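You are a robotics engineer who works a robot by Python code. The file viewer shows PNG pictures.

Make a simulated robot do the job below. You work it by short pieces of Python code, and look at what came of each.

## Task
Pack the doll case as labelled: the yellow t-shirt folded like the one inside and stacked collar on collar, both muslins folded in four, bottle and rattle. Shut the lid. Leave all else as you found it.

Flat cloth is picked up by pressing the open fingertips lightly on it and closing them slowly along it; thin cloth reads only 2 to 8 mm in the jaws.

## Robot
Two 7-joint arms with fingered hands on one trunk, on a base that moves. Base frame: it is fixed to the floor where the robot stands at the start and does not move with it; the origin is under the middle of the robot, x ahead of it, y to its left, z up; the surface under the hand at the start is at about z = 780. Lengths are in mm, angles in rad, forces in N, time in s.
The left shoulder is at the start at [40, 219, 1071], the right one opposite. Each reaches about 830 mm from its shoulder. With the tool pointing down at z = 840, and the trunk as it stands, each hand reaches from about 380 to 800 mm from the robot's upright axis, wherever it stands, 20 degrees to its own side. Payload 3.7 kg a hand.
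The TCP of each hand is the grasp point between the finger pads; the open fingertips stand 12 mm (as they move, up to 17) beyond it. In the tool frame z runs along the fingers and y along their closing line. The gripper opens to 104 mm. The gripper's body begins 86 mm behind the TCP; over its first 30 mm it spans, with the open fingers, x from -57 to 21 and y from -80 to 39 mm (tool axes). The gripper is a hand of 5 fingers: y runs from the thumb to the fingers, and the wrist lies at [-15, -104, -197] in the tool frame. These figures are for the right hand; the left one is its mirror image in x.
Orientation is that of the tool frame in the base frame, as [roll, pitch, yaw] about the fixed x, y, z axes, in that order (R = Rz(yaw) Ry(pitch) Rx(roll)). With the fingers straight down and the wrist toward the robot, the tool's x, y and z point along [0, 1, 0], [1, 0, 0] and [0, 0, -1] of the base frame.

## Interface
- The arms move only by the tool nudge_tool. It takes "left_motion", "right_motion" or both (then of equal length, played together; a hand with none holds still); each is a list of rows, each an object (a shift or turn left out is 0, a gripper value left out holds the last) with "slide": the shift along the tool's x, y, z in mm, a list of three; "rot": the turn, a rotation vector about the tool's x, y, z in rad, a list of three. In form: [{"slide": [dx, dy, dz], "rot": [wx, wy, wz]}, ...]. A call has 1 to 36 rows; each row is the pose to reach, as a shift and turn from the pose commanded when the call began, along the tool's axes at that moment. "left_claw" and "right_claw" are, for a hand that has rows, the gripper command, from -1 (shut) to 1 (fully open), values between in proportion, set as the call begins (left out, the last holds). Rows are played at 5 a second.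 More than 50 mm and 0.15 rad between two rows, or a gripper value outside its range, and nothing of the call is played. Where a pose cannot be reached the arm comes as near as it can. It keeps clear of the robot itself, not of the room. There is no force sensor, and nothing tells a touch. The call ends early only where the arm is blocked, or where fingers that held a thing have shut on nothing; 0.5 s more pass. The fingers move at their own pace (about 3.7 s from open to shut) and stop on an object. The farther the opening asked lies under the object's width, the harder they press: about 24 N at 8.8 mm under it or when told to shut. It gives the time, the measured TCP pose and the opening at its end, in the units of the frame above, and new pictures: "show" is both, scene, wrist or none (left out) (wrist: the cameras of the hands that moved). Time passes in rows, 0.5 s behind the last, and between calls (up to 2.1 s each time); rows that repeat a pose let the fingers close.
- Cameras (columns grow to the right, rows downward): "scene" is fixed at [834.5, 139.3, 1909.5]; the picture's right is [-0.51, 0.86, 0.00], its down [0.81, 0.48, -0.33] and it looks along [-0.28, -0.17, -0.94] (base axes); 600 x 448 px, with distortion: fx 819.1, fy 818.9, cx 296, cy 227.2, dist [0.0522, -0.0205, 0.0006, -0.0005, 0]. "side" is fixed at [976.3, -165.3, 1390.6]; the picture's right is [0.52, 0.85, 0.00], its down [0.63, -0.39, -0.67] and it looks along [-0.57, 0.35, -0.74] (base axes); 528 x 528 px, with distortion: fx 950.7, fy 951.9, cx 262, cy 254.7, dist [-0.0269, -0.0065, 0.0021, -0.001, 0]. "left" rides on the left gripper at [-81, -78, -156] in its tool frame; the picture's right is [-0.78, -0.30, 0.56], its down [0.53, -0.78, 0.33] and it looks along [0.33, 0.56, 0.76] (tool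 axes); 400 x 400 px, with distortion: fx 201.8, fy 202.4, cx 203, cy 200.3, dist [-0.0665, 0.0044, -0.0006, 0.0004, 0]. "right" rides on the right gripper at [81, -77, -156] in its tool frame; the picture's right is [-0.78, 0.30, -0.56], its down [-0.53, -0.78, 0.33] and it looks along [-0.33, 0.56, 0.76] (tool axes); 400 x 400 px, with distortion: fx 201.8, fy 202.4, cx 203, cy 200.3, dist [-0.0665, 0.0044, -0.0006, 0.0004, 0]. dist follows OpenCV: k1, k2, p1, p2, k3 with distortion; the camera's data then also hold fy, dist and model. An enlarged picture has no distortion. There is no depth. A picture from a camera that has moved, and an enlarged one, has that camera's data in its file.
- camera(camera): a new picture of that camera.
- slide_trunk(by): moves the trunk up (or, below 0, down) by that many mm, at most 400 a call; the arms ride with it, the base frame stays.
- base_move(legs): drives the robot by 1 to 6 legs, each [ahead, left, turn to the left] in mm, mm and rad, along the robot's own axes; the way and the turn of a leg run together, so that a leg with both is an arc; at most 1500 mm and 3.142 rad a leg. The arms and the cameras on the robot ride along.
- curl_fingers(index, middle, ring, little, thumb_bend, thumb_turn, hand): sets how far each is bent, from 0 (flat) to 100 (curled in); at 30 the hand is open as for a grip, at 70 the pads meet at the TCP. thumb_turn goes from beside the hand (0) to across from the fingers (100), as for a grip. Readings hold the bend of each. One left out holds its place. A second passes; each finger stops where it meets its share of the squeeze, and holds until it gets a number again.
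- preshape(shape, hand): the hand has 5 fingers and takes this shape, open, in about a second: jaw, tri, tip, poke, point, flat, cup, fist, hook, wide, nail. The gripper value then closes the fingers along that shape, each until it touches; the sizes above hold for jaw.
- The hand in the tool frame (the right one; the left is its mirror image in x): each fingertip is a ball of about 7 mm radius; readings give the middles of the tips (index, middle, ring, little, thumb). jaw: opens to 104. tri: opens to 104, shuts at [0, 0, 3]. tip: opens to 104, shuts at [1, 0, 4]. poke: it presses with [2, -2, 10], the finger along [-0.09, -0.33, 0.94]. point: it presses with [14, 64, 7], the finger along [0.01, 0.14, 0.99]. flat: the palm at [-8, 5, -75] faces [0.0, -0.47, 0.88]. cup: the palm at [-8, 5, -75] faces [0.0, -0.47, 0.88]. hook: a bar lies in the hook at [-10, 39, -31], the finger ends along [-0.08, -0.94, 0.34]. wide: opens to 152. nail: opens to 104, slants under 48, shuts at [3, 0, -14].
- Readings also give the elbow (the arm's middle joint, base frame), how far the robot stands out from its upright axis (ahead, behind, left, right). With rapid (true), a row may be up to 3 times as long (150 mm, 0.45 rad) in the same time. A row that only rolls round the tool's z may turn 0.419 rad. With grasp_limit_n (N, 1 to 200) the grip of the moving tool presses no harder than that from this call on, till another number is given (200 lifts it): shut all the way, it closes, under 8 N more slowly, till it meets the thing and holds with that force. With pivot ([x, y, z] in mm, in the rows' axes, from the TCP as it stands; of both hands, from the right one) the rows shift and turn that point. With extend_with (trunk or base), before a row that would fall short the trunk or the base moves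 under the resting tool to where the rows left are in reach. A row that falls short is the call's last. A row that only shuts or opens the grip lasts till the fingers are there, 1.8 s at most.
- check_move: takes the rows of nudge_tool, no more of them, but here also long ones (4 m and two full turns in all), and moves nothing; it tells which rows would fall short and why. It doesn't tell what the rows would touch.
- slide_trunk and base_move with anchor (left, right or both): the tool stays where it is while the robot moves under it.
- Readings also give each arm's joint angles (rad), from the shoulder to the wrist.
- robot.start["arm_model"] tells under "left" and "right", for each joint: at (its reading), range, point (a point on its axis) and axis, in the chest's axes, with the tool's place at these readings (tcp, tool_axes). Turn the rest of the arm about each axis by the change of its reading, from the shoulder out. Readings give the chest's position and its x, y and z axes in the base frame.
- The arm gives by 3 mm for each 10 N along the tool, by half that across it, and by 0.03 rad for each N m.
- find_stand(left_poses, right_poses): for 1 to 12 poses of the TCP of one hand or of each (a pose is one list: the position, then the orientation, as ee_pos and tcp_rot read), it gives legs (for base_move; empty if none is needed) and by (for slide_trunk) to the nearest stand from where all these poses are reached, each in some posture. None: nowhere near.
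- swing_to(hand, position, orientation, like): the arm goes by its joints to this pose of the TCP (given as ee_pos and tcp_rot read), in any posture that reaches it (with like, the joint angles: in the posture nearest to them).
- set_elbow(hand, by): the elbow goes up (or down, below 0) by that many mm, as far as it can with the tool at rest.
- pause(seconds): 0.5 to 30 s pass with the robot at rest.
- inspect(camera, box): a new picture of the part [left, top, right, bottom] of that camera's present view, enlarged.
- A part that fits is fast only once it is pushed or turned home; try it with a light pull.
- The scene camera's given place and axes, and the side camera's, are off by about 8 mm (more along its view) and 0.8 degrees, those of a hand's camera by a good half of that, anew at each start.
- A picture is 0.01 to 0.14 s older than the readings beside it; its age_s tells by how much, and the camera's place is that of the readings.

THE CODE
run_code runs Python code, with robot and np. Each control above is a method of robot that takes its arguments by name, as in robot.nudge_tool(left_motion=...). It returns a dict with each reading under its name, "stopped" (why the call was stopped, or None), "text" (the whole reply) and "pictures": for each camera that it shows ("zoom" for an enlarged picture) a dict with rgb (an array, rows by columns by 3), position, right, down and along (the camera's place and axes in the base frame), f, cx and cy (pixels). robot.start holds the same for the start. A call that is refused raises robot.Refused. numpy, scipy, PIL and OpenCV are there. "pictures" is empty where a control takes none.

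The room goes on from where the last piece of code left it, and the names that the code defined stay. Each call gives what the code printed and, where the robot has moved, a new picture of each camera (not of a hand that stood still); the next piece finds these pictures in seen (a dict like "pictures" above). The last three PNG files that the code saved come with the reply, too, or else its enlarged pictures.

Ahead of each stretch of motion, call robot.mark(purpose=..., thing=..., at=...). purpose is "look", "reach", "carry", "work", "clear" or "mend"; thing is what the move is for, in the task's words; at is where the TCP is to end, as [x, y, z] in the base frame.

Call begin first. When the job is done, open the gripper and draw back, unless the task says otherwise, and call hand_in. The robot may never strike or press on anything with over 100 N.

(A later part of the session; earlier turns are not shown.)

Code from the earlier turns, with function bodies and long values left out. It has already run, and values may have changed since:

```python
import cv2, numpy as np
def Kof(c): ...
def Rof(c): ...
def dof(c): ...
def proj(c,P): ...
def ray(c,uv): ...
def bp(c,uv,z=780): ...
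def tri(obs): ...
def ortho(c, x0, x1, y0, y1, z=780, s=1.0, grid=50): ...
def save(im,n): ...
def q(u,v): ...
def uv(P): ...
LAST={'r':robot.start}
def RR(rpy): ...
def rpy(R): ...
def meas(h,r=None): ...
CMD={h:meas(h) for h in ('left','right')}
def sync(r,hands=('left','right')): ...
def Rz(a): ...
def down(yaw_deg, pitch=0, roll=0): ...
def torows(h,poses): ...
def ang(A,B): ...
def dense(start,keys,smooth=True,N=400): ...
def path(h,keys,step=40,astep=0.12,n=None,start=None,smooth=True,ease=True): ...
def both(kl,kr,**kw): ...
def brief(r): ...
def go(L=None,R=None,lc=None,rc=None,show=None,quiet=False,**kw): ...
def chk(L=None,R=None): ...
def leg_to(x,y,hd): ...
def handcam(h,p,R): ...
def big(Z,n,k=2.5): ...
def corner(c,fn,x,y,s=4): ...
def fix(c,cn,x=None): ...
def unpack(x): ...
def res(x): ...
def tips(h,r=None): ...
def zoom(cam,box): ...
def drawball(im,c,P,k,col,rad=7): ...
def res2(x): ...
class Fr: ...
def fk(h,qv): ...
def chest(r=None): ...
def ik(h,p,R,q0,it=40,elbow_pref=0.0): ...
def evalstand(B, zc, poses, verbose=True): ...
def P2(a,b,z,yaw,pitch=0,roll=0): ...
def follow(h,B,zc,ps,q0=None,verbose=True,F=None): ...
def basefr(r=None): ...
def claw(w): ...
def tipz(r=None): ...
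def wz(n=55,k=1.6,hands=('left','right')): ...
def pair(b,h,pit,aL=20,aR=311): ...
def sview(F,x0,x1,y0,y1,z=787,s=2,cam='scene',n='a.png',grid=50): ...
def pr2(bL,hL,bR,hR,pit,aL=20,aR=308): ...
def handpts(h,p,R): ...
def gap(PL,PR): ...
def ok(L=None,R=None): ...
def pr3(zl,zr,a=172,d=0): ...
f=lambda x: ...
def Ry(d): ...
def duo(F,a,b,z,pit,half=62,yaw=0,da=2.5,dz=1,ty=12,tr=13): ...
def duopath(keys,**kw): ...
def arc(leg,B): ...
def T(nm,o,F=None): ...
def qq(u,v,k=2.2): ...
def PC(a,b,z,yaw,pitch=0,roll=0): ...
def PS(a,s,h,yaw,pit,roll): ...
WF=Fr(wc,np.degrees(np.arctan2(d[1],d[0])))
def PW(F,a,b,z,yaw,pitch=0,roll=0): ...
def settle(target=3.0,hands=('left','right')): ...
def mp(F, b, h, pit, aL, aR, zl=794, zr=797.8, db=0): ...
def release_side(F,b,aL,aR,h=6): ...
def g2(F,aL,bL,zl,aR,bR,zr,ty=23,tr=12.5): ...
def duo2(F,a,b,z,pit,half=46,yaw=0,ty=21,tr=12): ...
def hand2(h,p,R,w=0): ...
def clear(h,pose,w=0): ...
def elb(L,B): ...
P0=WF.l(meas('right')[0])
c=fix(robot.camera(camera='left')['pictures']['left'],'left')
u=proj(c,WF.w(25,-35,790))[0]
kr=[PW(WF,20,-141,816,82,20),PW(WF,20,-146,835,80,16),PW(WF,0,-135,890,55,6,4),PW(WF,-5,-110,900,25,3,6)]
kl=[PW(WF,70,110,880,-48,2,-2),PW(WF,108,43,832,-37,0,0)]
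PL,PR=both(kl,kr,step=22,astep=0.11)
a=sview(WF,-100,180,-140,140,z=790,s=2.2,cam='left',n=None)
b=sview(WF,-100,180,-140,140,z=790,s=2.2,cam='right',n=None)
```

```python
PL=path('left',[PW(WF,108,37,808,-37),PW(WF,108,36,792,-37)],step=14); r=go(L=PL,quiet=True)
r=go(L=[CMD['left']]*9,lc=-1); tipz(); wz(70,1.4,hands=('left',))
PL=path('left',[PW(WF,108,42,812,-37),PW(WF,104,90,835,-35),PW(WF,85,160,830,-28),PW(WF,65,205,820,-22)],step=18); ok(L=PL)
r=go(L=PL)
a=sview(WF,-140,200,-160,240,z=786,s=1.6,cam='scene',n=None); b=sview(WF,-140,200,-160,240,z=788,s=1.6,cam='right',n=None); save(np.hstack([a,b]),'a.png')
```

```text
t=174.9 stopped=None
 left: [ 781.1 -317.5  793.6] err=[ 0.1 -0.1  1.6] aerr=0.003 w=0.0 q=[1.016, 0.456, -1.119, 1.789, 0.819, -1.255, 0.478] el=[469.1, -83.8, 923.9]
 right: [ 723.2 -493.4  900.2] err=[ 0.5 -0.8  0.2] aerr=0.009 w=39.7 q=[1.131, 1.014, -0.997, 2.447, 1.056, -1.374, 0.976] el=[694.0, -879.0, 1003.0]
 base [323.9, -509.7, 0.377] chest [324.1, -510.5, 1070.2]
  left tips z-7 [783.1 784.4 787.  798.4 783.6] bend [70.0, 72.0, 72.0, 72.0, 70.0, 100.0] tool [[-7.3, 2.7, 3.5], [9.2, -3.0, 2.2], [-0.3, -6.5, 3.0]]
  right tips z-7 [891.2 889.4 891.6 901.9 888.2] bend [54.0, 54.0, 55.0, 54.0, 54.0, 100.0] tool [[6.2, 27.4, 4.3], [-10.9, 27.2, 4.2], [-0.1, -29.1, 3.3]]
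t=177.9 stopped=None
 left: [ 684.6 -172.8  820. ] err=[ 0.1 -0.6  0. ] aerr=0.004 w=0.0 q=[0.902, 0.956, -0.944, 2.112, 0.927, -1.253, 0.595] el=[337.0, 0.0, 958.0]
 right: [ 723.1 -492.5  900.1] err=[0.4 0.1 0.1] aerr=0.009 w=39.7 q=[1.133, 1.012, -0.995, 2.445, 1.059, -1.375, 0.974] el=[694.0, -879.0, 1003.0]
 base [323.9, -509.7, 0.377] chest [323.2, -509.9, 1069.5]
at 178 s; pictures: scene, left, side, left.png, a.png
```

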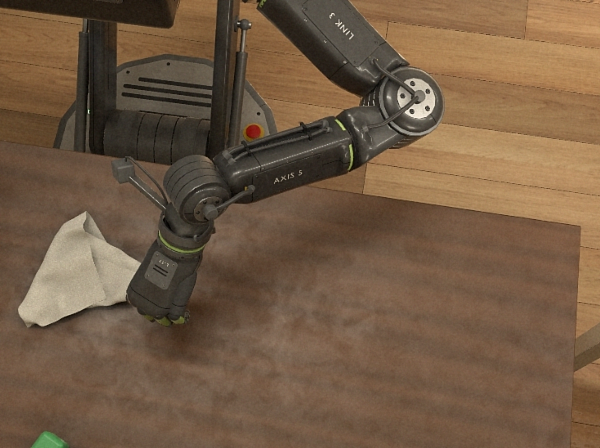

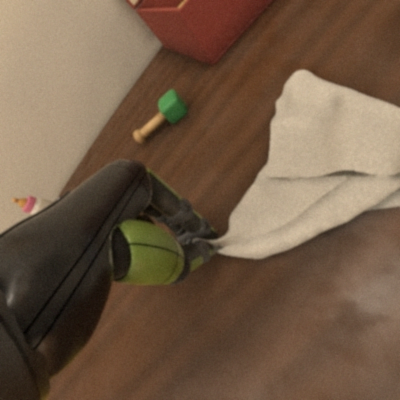

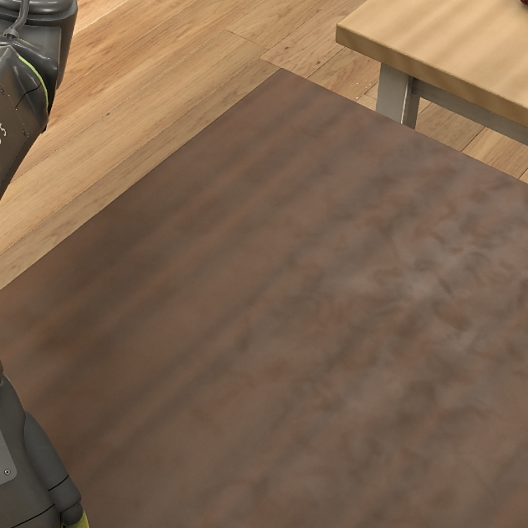

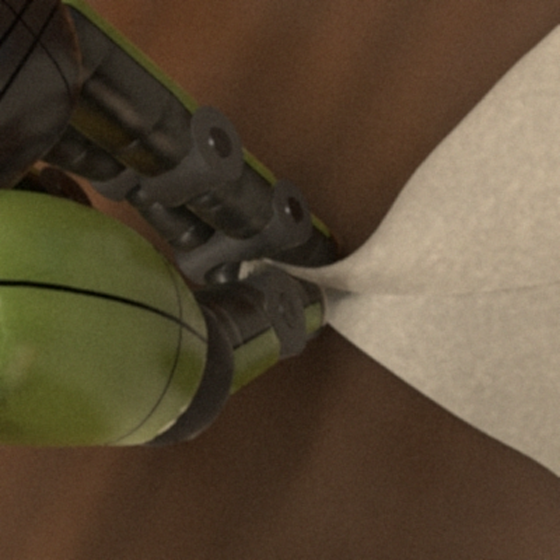

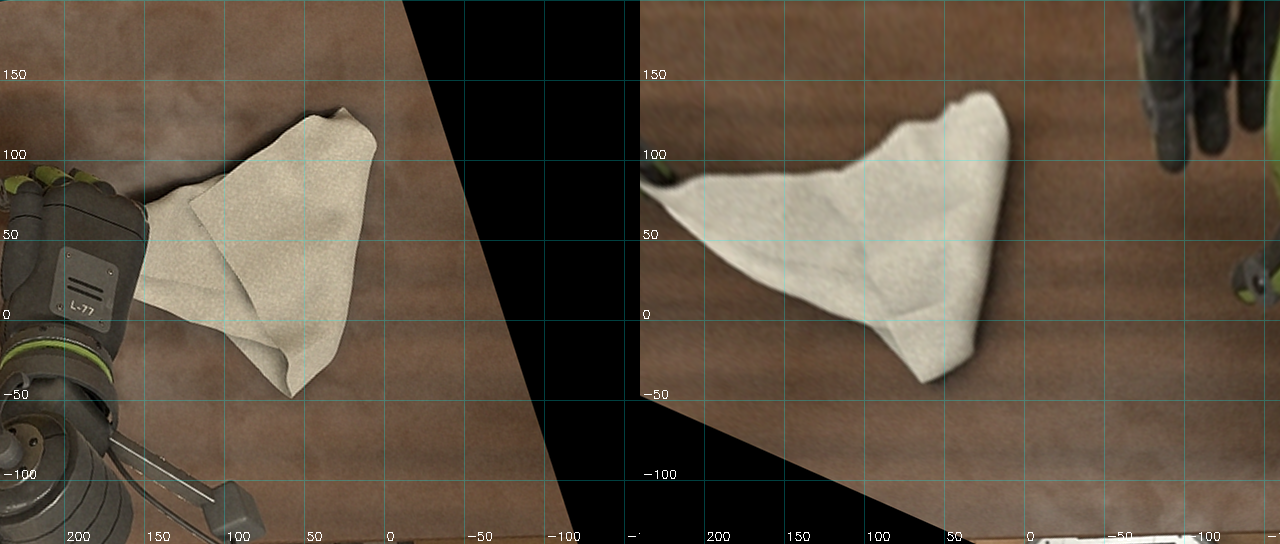

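```python
PL=path('left',[PW(WF,65,185,900,-22,5),PW(WF,65,130,1030,-22,15),PW(WF,65,110,1150,-22,25)],step=34); print(gap(PL,[CMD['right']]*len(PL)).min()); ok(L=PL)
r=go(L=PL)
big(zoom('right',[0,0,200,200]),'a.png',2); big(zoom('scene',[0,130,160,340]),'b.png',1.6)
```

```text
164.0
t=180.7 stopped=None
 left: [ 716.5 -261.8 1150. ] err=[0.5 0.  0. ] aerr=0.005 w=0.0 q=[1.597, 0.62, -0.742, 2.087, 1.103, -1.658, 0.822] el=[462.1, -33.0, 1090.9]
 right: [ 723.4 -493.   899.8] err=[ 0.7 -0.4 -0.2] aerr=0.009 w=39.7 q=[1.155, 1.021, -1.019, 2.447, 1.061, -1.361, 0.981] el=[694.0, -880.1, 1007.2]
 base [323.9, -509.7, 0.377] chest [323.6, -510.4, 1069.3]
at 182 s; pictures: scene, left, side, a.png, b.png
```

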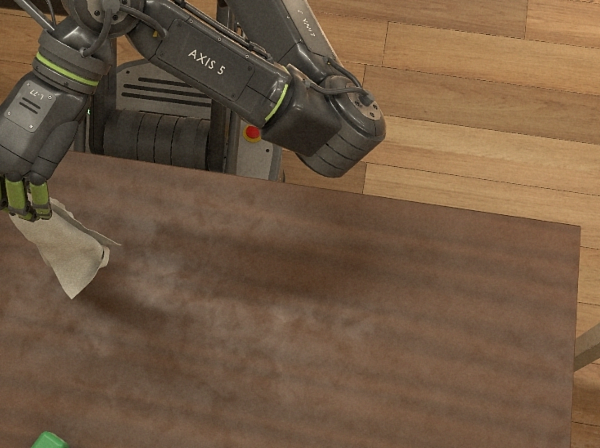

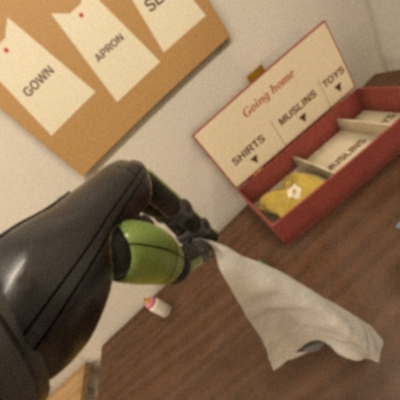

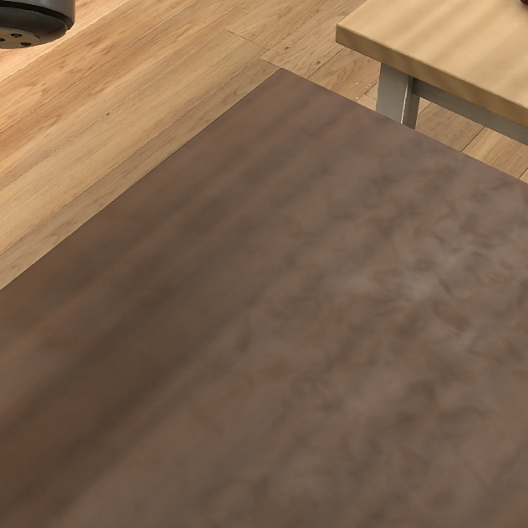

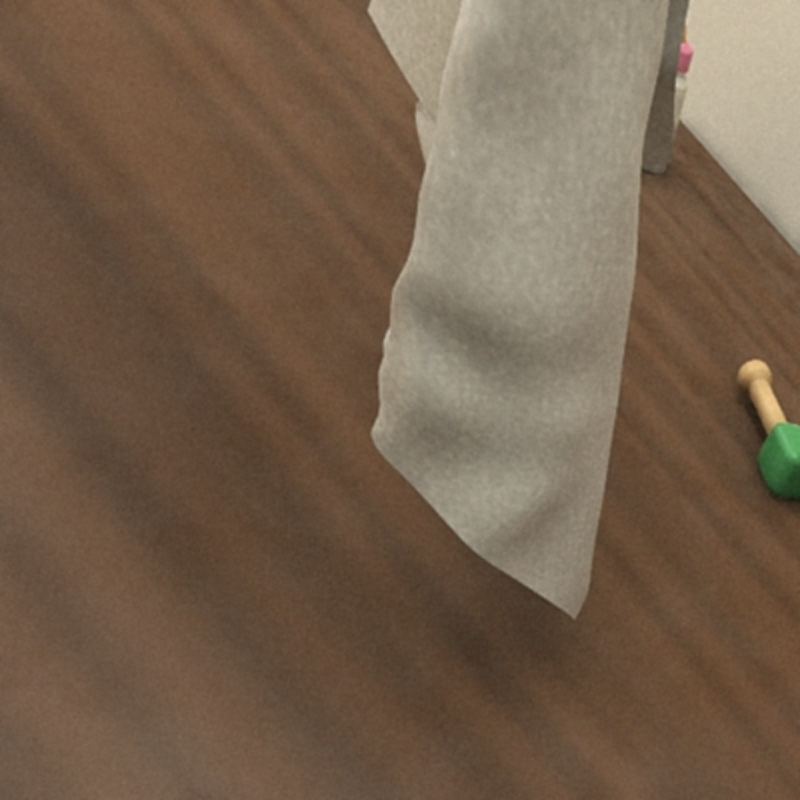

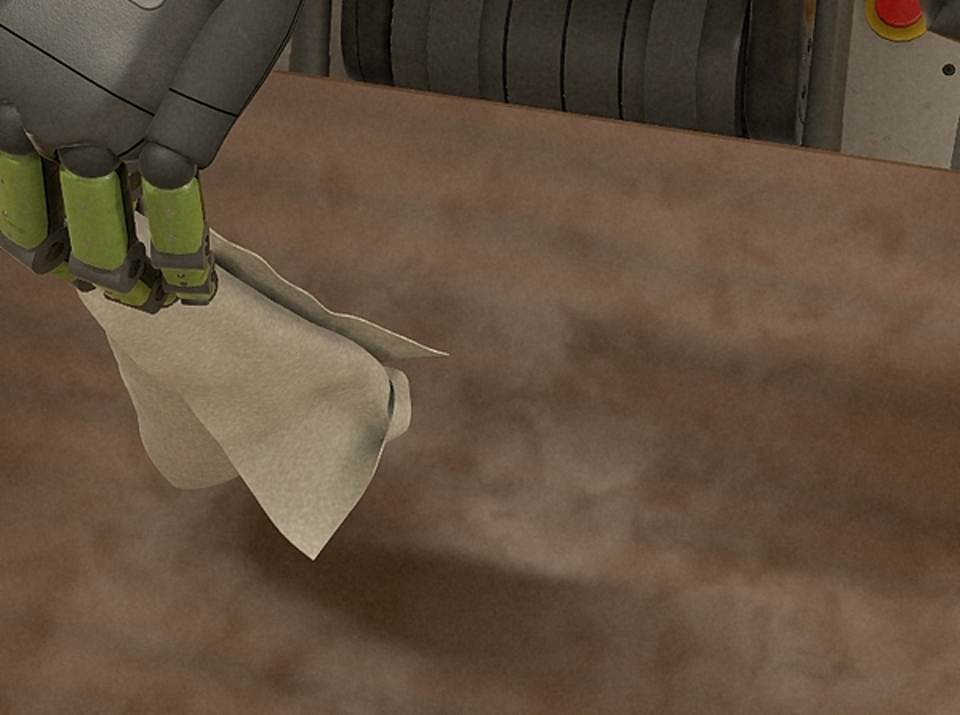

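```python
Zs=fix(zoom('scene',[0,130,160,340]),'scene'); Zr=fix(zoom('right',[0,0,200,200]),'right'); Zl0=zoom('left',[200,200,400,400]); Zl=fix(Zl0,'left'); big(Zl0,'a.png',2)
cl=fix(robot.camera(camera='left')['pictures']['left'],'left')
Nn=T('near',[(Zs,qq(448,355,1.6)),(Zr,qq(368,10,2)),(cl,(274,370))],WF)
Ff=T('far',[(Zs,qq(315,558,1.6)),(Zr,qq(662,172,2))],WF)
Bo=T('bottom',[(Zr,qq(577,617,2)),(cl,(378,362))],WF)
p=meas('left')[0]; print(WF.l(p),[np.linalg.norm(x-p).round(0) for x in (Nn,Ff,Bo)],WF.l(Zs['position']),WF.l(Zr['position']),WF.l(Zl['position']))
```

```text
near [ 34.5 165.5 953.7] [7.6 9.9 4.9]
far [113.9 128.5 944.1] [10.4 10.4]
bottom [ 17.9  48.4 840.2] [30.8 30.8]
[  65.50417721  109.86277812 1150.        ] [np.float64(206.0), np.float64(212.0), np.float64(319.0)] [ 309.69662102  447.98748722 1909.63815219] [-110.33895179  -90.70464879 1059.66969339] [ -78.4427239    83.76376653 1253.53525181]
at 184 s; pictures: a.png
```

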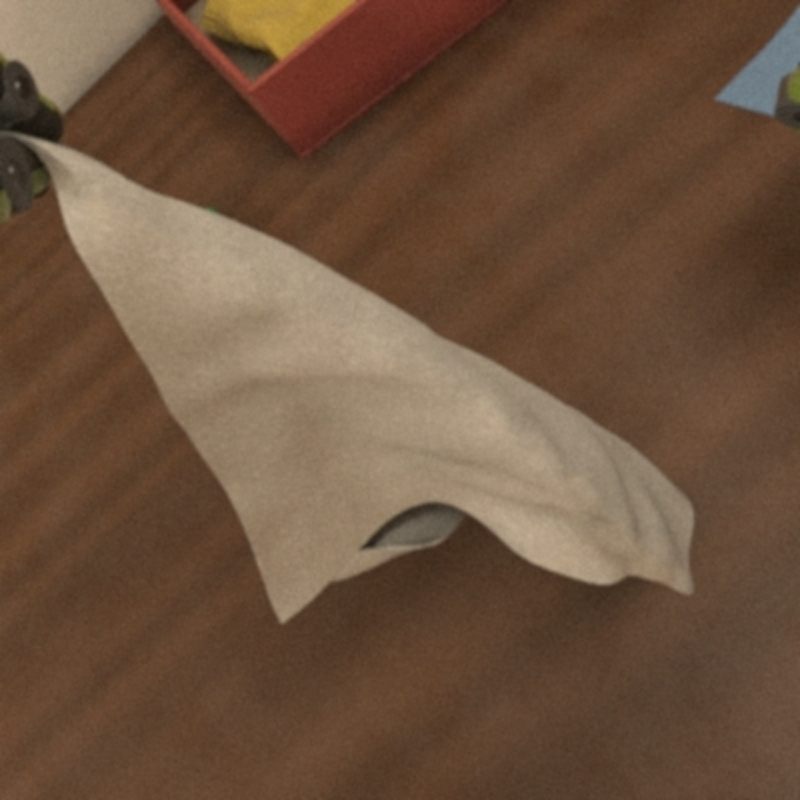

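```python
import inspect as _ins
print(CMD)
c1=robot.camera(camera='scene'); c2=robot.camera(camera='side')
print(c1['text'][:3000])
from PIL import Image
Image.fromarray(c1['pictures']['scene']['rgb']).resize((1200,896),Image.LANCZOS).save('a.png')
Image.fromarray(c2['pictures']['side']['rgb']).resize((1056,1056),Image.LANCZOS).save('b.png')
```

```text
{'left': (array([ 715.97881684, -261.83731778, 1150.        ]), array([[ 4.67421163e-02,  9.05317184e-01,  4.22156336e-01],
       [ 9.98906990e-01, -4.23627440e-02, -1.97540719e-02],
       [-5.55111512e-17,  4.22618262e-01, -9.06307787e-01]])), 'right': (array([ 722.71008717, -492.60709483,  900.        ]), array([[-0.69876273,  0.71445747, -0.03579355],
       [ 0.70769653,  0.69771877,  0.11114921],
       [ 0.10438521,  0.05233596, -0.99315894]]))}
taken
at 184 s; pictures: a.png, b.png
```

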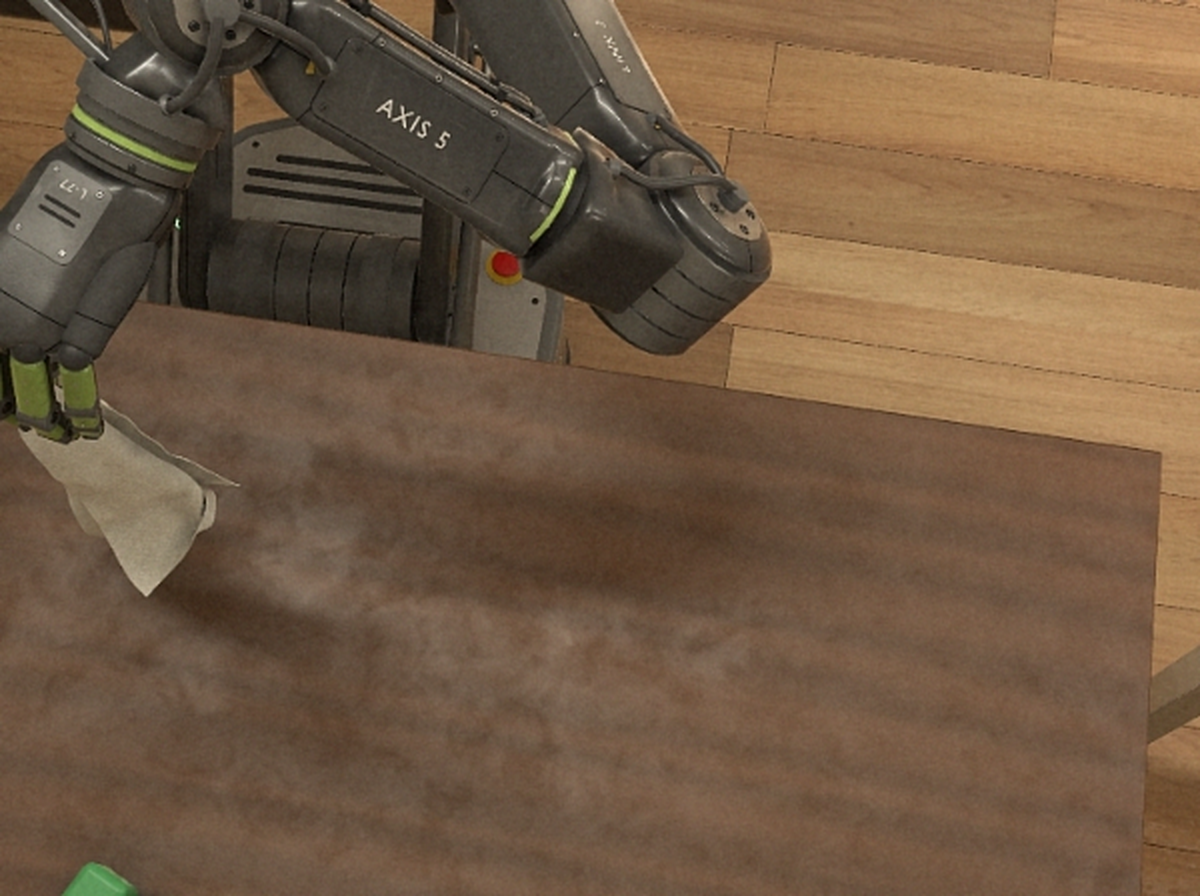

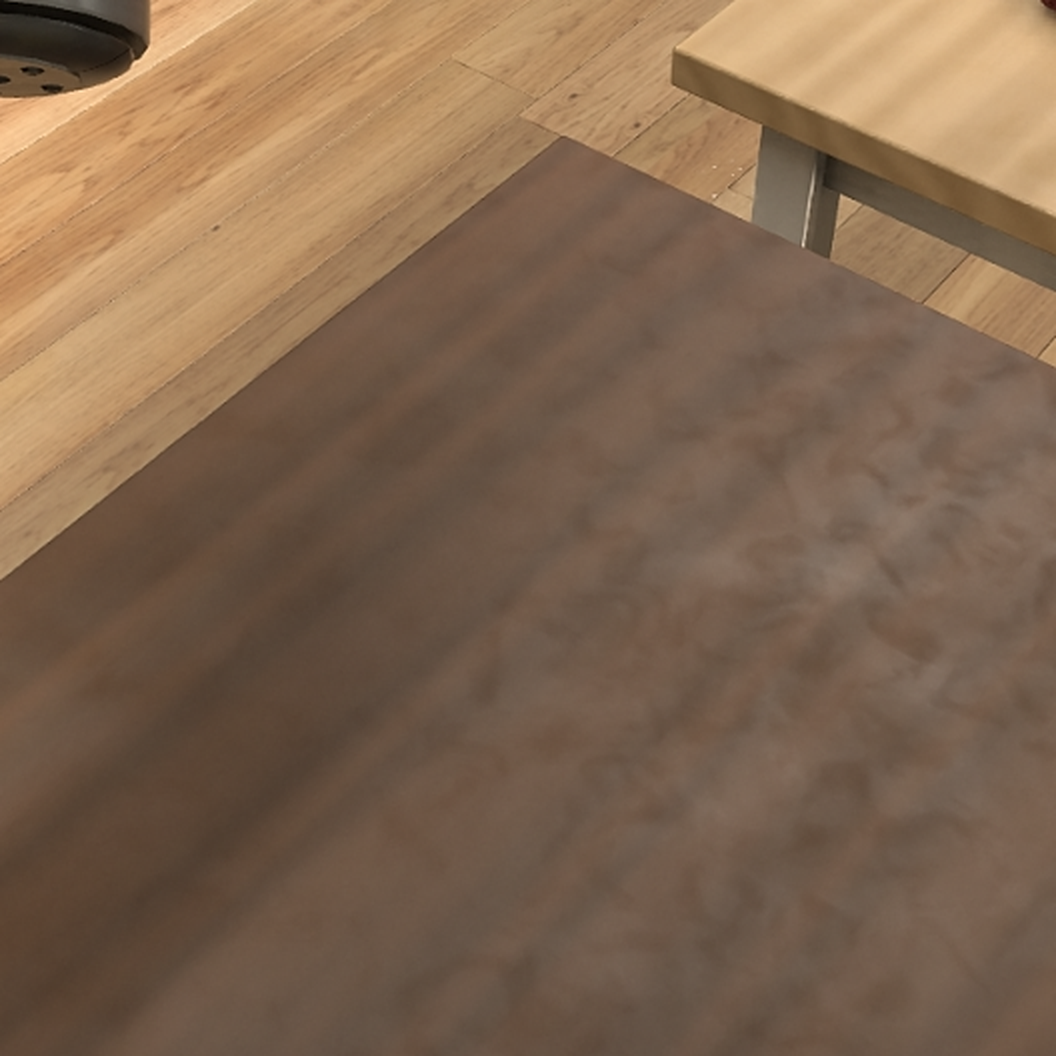

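```python
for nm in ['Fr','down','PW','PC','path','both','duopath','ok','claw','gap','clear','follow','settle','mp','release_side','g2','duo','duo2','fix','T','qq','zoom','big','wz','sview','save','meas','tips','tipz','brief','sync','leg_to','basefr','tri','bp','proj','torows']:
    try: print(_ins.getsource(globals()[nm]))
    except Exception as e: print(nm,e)
cl=robot.camera(camera='left'); cr=robot.camera(camera='right')
Image.fromarray(cl['pictures']['left']['rgb']).resize((1000,1000),Image.LANCZOS).save('a.png')
Image.fromarray(cr['pictures']['right']['rgb']).resize((1000,1000),Image.LANCZOS).save('b.png')
```

```text
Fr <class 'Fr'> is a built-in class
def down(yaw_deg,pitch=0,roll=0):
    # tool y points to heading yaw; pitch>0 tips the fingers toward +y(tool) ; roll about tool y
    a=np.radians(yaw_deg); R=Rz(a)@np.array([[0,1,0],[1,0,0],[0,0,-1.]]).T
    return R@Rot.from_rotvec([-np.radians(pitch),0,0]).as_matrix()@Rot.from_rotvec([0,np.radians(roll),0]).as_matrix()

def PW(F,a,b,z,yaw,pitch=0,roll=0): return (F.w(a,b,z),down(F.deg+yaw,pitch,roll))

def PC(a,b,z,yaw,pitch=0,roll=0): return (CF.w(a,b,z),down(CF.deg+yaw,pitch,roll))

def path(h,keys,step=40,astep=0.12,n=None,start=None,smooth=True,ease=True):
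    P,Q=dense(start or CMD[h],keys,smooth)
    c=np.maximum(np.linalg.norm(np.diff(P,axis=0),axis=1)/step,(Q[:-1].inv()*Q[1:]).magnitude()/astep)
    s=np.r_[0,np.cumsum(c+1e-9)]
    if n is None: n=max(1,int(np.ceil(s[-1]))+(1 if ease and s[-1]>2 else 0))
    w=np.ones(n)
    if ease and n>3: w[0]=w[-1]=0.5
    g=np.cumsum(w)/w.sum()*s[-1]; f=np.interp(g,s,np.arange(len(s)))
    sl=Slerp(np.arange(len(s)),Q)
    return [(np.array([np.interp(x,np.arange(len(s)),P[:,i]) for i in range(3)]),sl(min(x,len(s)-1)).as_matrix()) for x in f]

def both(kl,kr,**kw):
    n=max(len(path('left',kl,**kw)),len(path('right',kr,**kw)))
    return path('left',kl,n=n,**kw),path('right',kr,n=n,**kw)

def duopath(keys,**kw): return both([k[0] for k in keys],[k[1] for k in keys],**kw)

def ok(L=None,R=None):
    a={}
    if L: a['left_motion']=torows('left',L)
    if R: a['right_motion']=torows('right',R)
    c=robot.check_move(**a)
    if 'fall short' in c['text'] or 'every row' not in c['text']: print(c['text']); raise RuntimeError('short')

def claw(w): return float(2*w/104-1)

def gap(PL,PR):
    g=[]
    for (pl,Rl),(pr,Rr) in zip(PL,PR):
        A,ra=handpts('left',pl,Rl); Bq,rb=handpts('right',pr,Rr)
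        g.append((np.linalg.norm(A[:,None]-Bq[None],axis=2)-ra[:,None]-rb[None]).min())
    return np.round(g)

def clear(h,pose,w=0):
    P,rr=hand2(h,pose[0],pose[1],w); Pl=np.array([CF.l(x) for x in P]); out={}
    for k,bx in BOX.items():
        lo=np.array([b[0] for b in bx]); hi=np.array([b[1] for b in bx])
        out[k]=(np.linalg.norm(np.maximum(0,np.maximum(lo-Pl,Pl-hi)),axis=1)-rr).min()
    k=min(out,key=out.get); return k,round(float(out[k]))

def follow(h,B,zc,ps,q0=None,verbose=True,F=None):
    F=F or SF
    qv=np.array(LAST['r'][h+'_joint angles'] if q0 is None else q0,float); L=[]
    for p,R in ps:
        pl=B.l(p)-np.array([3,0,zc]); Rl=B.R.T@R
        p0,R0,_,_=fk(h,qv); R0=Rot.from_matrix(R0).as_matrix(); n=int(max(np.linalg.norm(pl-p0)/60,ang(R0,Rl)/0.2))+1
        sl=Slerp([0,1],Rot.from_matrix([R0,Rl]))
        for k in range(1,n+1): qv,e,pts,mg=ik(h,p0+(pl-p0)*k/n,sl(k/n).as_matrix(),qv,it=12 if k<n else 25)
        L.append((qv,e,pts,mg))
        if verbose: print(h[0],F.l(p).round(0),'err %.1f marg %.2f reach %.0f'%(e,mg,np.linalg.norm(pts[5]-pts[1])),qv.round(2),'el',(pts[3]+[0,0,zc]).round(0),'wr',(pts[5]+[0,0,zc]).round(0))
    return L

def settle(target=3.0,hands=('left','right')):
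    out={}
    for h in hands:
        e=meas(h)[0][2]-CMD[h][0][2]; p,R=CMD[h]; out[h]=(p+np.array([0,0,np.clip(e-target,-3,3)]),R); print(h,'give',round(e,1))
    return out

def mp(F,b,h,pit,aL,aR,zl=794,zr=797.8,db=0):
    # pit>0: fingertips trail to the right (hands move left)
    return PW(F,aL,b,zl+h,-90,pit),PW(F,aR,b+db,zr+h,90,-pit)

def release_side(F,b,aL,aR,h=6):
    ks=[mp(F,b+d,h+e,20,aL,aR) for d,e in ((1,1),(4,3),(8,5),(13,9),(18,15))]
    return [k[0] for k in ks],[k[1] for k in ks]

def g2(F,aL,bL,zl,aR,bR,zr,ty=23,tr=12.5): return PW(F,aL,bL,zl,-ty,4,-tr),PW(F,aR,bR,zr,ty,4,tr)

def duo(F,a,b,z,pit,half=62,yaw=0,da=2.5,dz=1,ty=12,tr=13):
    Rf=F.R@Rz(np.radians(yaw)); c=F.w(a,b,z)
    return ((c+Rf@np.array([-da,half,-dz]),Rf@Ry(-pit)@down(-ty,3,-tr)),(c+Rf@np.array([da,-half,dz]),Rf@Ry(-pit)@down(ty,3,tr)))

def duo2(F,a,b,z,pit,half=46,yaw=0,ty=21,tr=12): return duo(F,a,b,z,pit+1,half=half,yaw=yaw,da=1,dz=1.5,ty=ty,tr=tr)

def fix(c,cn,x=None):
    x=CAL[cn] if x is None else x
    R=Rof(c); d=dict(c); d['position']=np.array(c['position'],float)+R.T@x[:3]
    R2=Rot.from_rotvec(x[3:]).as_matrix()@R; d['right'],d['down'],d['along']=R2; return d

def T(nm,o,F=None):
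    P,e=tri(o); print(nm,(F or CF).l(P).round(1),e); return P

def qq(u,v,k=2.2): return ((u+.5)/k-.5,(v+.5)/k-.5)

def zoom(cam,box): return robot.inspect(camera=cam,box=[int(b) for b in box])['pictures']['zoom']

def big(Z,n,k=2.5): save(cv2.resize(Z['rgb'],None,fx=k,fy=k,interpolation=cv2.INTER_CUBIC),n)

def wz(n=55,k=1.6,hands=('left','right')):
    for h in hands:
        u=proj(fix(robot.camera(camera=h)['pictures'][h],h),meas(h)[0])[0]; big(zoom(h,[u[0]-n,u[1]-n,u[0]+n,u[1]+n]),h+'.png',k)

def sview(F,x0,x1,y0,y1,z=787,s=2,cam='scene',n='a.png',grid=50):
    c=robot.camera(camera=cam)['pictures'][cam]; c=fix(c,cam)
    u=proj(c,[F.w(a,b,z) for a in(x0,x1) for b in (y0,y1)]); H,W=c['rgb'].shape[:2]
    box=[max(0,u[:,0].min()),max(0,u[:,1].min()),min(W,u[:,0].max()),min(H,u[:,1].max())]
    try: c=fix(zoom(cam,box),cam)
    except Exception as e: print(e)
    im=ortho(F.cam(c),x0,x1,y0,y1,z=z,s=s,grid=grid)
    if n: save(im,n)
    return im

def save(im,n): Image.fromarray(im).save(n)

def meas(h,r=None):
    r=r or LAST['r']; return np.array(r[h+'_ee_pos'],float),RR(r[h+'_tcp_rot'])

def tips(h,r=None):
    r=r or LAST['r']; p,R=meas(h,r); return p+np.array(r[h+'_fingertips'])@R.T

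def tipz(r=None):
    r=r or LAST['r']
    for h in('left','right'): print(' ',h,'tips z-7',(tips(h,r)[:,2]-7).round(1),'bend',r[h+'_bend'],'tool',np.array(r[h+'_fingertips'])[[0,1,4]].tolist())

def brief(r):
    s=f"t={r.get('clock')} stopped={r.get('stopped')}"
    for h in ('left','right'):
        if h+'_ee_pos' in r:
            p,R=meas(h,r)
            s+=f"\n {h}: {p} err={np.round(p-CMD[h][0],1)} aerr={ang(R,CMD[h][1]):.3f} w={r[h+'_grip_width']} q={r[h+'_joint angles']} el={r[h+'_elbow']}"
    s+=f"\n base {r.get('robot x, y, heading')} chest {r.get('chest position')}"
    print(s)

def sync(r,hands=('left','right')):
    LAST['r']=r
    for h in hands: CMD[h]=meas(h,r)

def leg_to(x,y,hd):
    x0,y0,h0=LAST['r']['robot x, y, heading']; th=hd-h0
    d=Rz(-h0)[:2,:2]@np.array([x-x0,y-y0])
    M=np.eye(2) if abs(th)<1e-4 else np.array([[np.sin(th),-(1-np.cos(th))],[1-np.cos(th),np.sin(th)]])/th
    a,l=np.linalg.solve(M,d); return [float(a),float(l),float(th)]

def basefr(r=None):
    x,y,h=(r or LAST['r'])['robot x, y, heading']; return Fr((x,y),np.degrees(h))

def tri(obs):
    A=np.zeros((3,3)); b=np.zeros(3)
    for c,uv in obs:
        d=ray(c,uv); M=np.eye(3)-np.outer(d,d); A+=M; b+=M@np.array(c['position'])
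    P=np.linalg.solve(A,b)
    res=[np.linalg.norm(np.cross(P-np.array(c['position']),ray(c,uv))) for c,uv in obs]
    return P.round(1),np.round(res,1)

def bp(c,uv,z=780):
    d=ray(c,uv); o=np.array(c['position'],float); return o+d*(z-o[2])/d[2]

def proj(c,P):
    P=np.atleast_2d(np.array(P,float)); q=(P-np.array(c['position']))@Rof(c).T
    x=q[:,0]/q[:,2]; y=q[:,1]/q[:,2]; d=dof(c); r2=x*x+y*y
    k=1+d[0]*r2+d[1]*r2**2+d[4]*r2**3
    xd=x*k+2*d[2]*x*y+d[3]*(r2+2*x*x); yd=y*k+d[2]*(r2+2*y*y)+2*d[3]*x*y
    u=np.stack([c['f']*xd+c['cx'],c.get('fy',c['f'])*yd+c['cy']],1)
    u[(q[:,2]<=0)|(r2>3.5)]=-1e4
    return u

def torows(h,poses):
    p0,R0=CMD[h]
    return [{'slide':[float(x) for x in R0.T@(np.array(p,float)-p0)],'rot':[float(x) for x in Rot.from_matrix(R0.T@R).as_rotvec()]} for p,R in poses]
at 184 s; pictures: a.png, b.png
```

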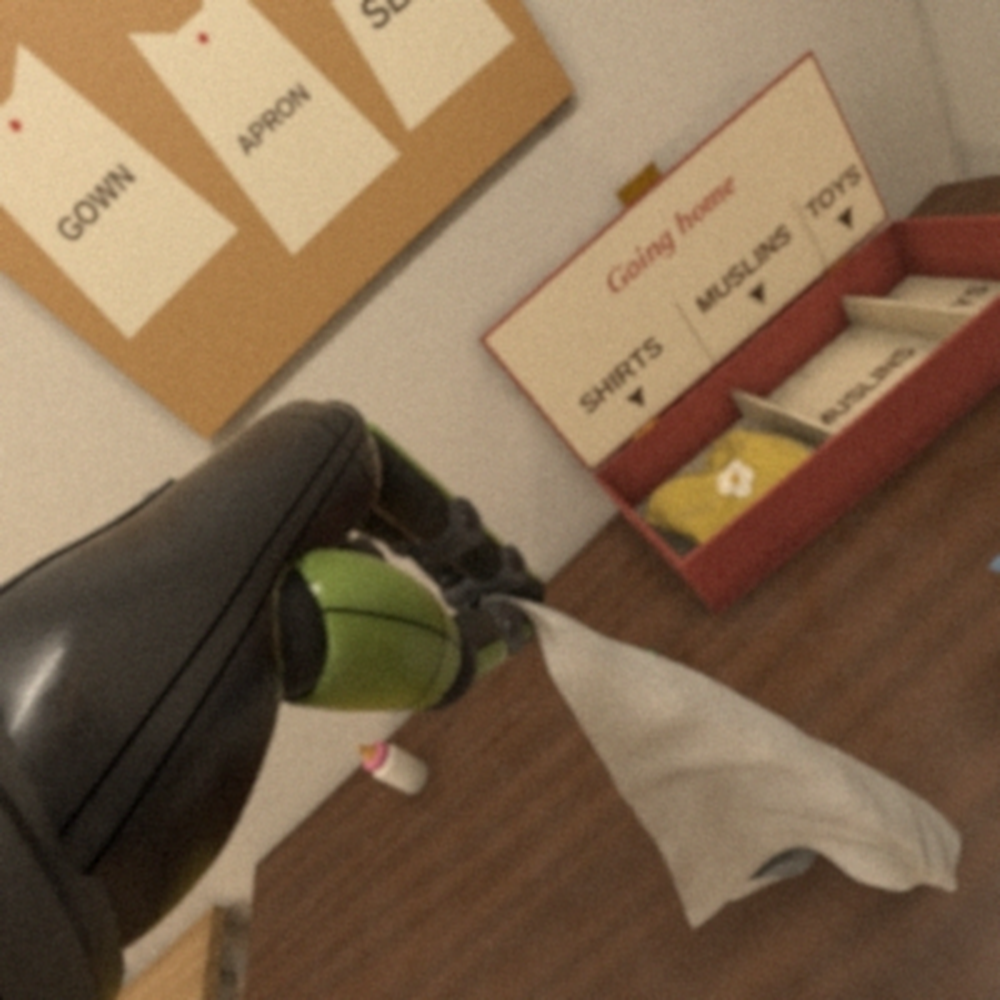

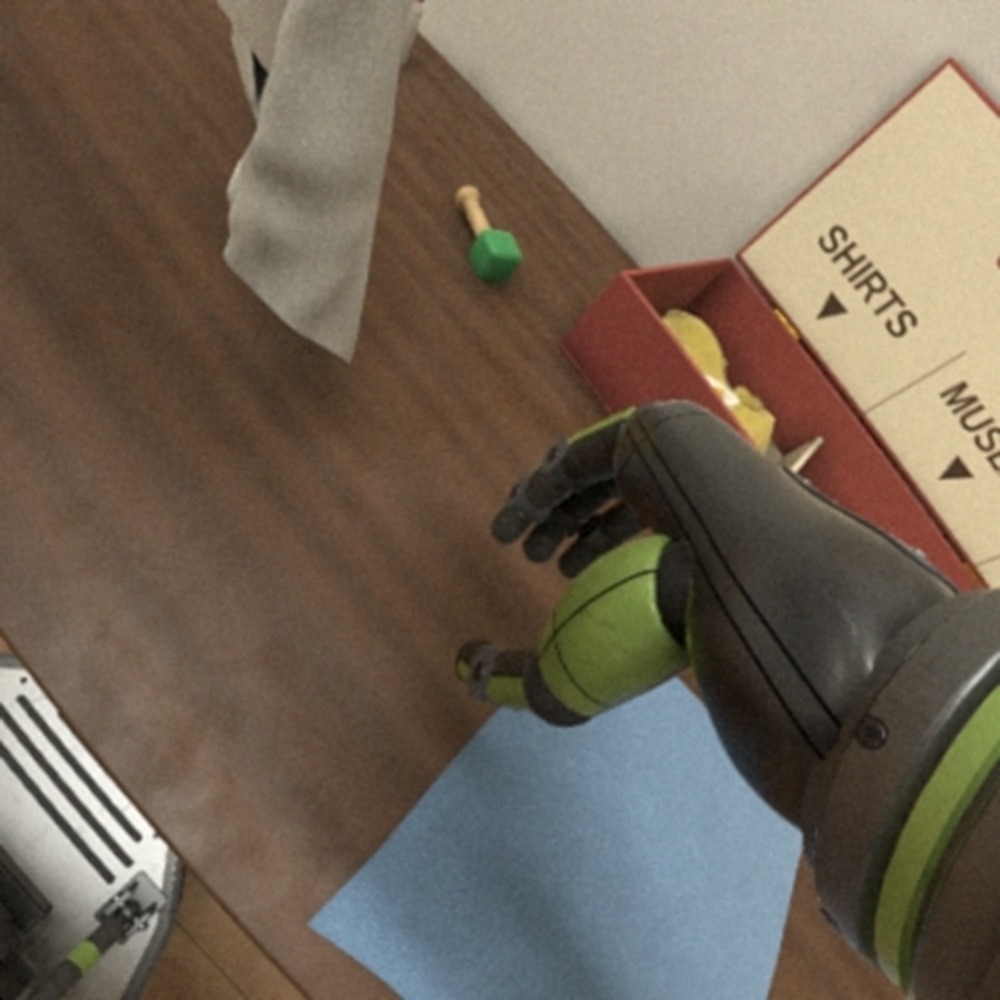

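```python
Zs=fix(zoom('scene',[0,180,140,320]),'scene'); big(Zs,'a.png',2); print(Zs['rgb'].shape)
Zl=fix(zoom('left',[200,210,400,400]),'left'); big(Zl,'b.png',2.2); print(Zl['rgb'].shape)
Zr=fix(zoom('right',[50,0,210,160]),'right'); big(Zr,'c.png',2.2); print(Zr['rgb'].shape)
for nm,Z in (('s',Zs),('l',Zl),('r',Zr)): print(nm,WF.l(Z['position']).round(0))
brief(LAST['r'])
```

```text
(447, 600, 3)
(400, 400, 3)
(400, 400, 3)
s [ 310.  448. 1910.]
l [ -78.   84. 1254.]
r [-110.  -91. 1060.]
t=180.7 stopped=None
 left: [ 716.5 -261.8 1150. ] err=[0.5 0.  0. ] aerr=0.005 w=0.0 q=[1.597, 0.62, -0.742, 2.087, 1.103, -1.658, 0.822] el=[462.1, -33.0, 1090.9]
 right: [ 723.4 -493.   899.8] err=[ 0.7 -0.4 -0.2] aerr=0.009 w=39.7 q=[1.155, 1.021, -1.019, 2.447, 1.061, -1.361, 0.981] el=[694.0, -880.1, 1007.2]
 base [323.9, -509.7, 0.377] chest [323.6, -510.4, 1069.3]
at 184 s; pictures: a.png, b.png, c.png
```

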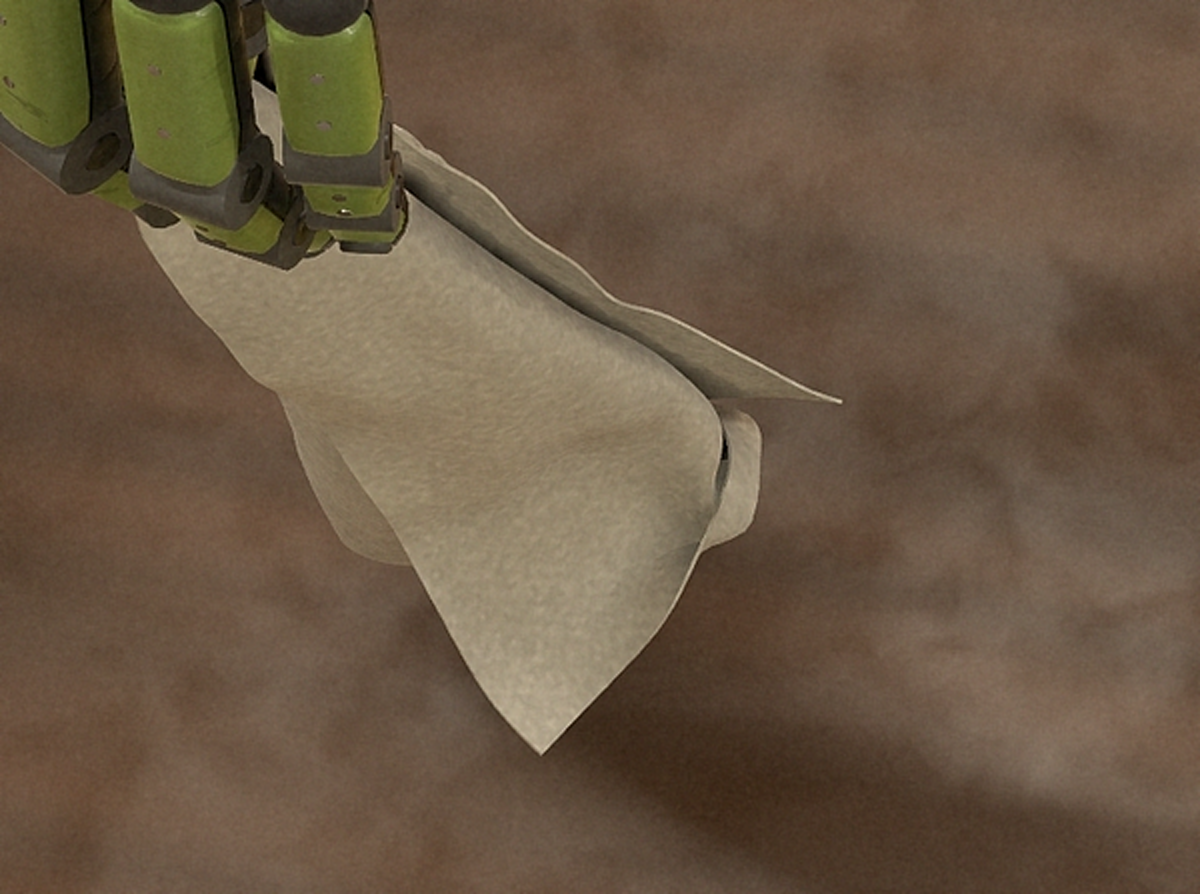

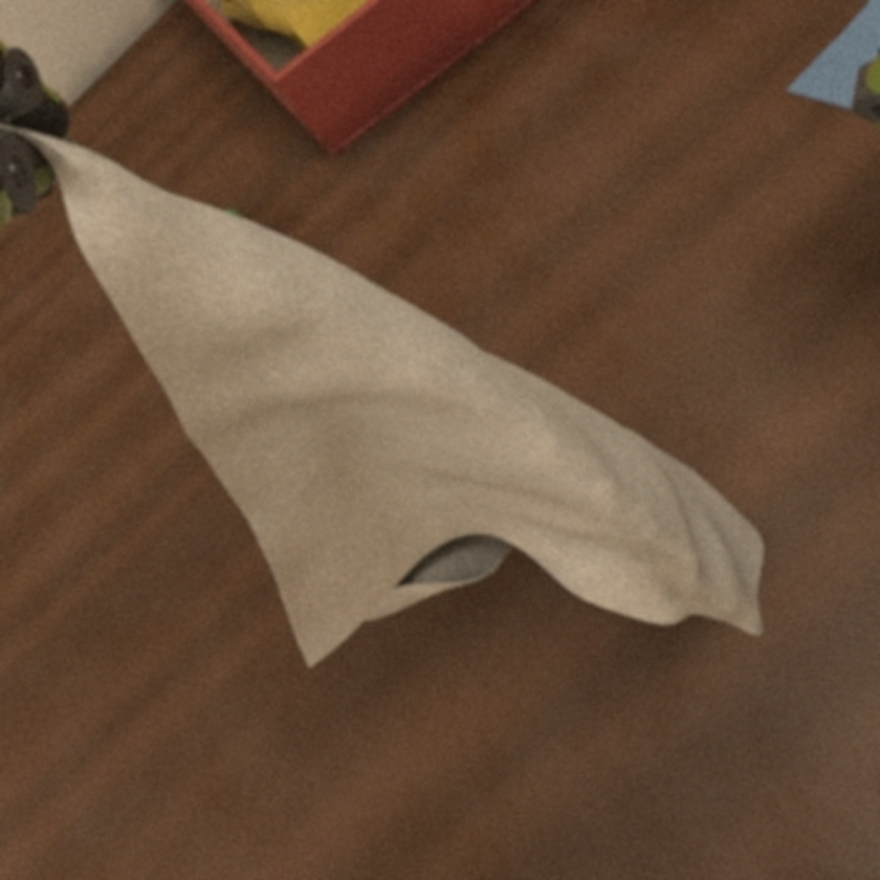

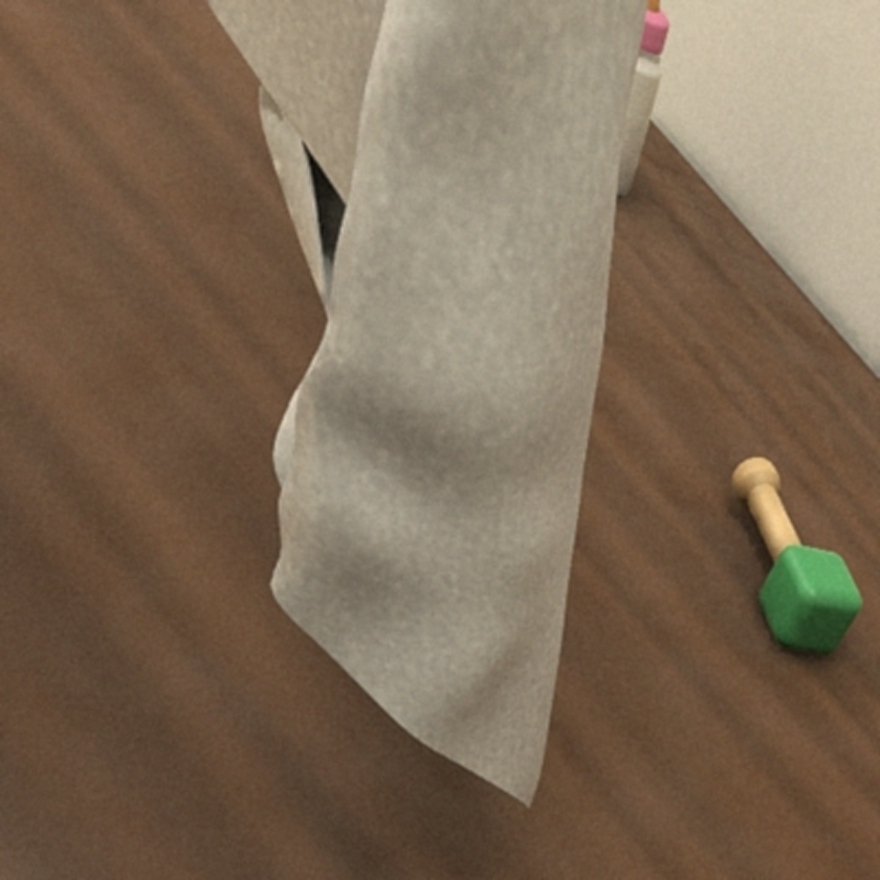

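```python
Pn=T('near',[(Zs,qq(843,402,2)),(Zl,qq(311,666))],WF)
Pd=T('diag',[(Zr,qq(531,806)),(Zl,qq(762,632))],WF)
Pd2=T('diag2',[(Zr,qq(273,585)),(Zl,qq(762,632))],WF)
tcp=meas('left')[0]
print(WF.l(tcp), np.linalg.norm(Pn-tcp), np.linalg.norm(Pd-tcp))
for nm,c,uv in (('far s',Zs,qq(541,754,2)),('near s',Zs,qq(843,402,2)),('near l',Zl,qq(311,666)),('low r',Zr,qq(531,806)),('low l',Zl,qq(762,632)),('r2',Zr,qq(273,585))):
    print(nm,[ (WF.l(bp(c,uv,z)).round(0).tolist(), round(np.linalg.norm(bp(c,uv,z)-tcp))) for z in (1000,970,940,910,880,850,820)])
```

```text
near [ 34.8 168.4 947.1] [1.1 1.1]
diag [ 15.9  39.4 856.3] [29.6 29.6]
diag2 [-11.4  60.6 902.6] [3.8 3.8]
[  65.50417721  109.86277812 1150.        ] 213.39004194198003 306.07899307204997
far s [([125.0, 147.0, 1000.0], 166), ([119.0, 137.0, 970.0], 190), ([113.0, 127.0, 940.0], 216), ([107.0, 117.0, 910.0], 244), ([101.0, 107.0, 880.0], 272), ([95.0, 97.0, 850.0], 302), ([88.0, 87.0, 820.0], 332)]
near s [([51.0, 183.0, 1000.0], 168), ([42.0, 174.0, 970.0], 193), ([34.0, 166.0, 940.0], 220), ([25.0, 157.0, 910.0], 248), ([16.0, 148.0, 880.0], 277), ([8.0, 139.0, 850.0], 307), ([-1.0, 131.0, 820.0], 337)]
near l [([15.0, 154.0, 1000.0], 165), ([26.0, 163.0, 970.0], 192), ([37.0, 171.0, 940.0], 221), ([48.0, 180.0, 910.0], 251), ([59.0, 188.0, 880.0], 281), ([70.0, 196.0, 850.0], 312), ([81.0, 205.0, 820.0], 344)]
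low r [([-66.0, -57.0, 1000.0], 260), ([-44.0, -41.0, 970.0], 259), ([-21.0, -24.0, 940.0], 264), ([1.0, -7.0, 910.0], 275), ([24.0, 9.0, 880.0], 291), ([46.0, 26.0, 850.0], 312), ([68.0, 43.0, 820.0], 337)]
low l [([-33.0, 68.0, 1000.0], 184), ([-27.0, 66.0, 970.0], 207), ([-22.0, 65.0, 940.0], 232), ([-16.0, 63.0, 910.0], 258), ([-11.0, 61.0, 880.0], 285), ([-5.0, 59.0, 850.0], 312), ([0.0, 57.0, 820.0], 341)]
r2 [([-71.0, -34.0, 1000.0], 249), ([-52.0, -5.0, 970.0], 244), ([-32.0, 24.0, 940.0], 247), ([-12.0, 53.0, 910.0], 259), ([7.0, 81.0, 880.0], 278), ([27.0, 110.0, 850.0], 302), ([46.0, 139.0, 820.0], 332)]
at 184 s; pictures: none, as the robot has not moved
```

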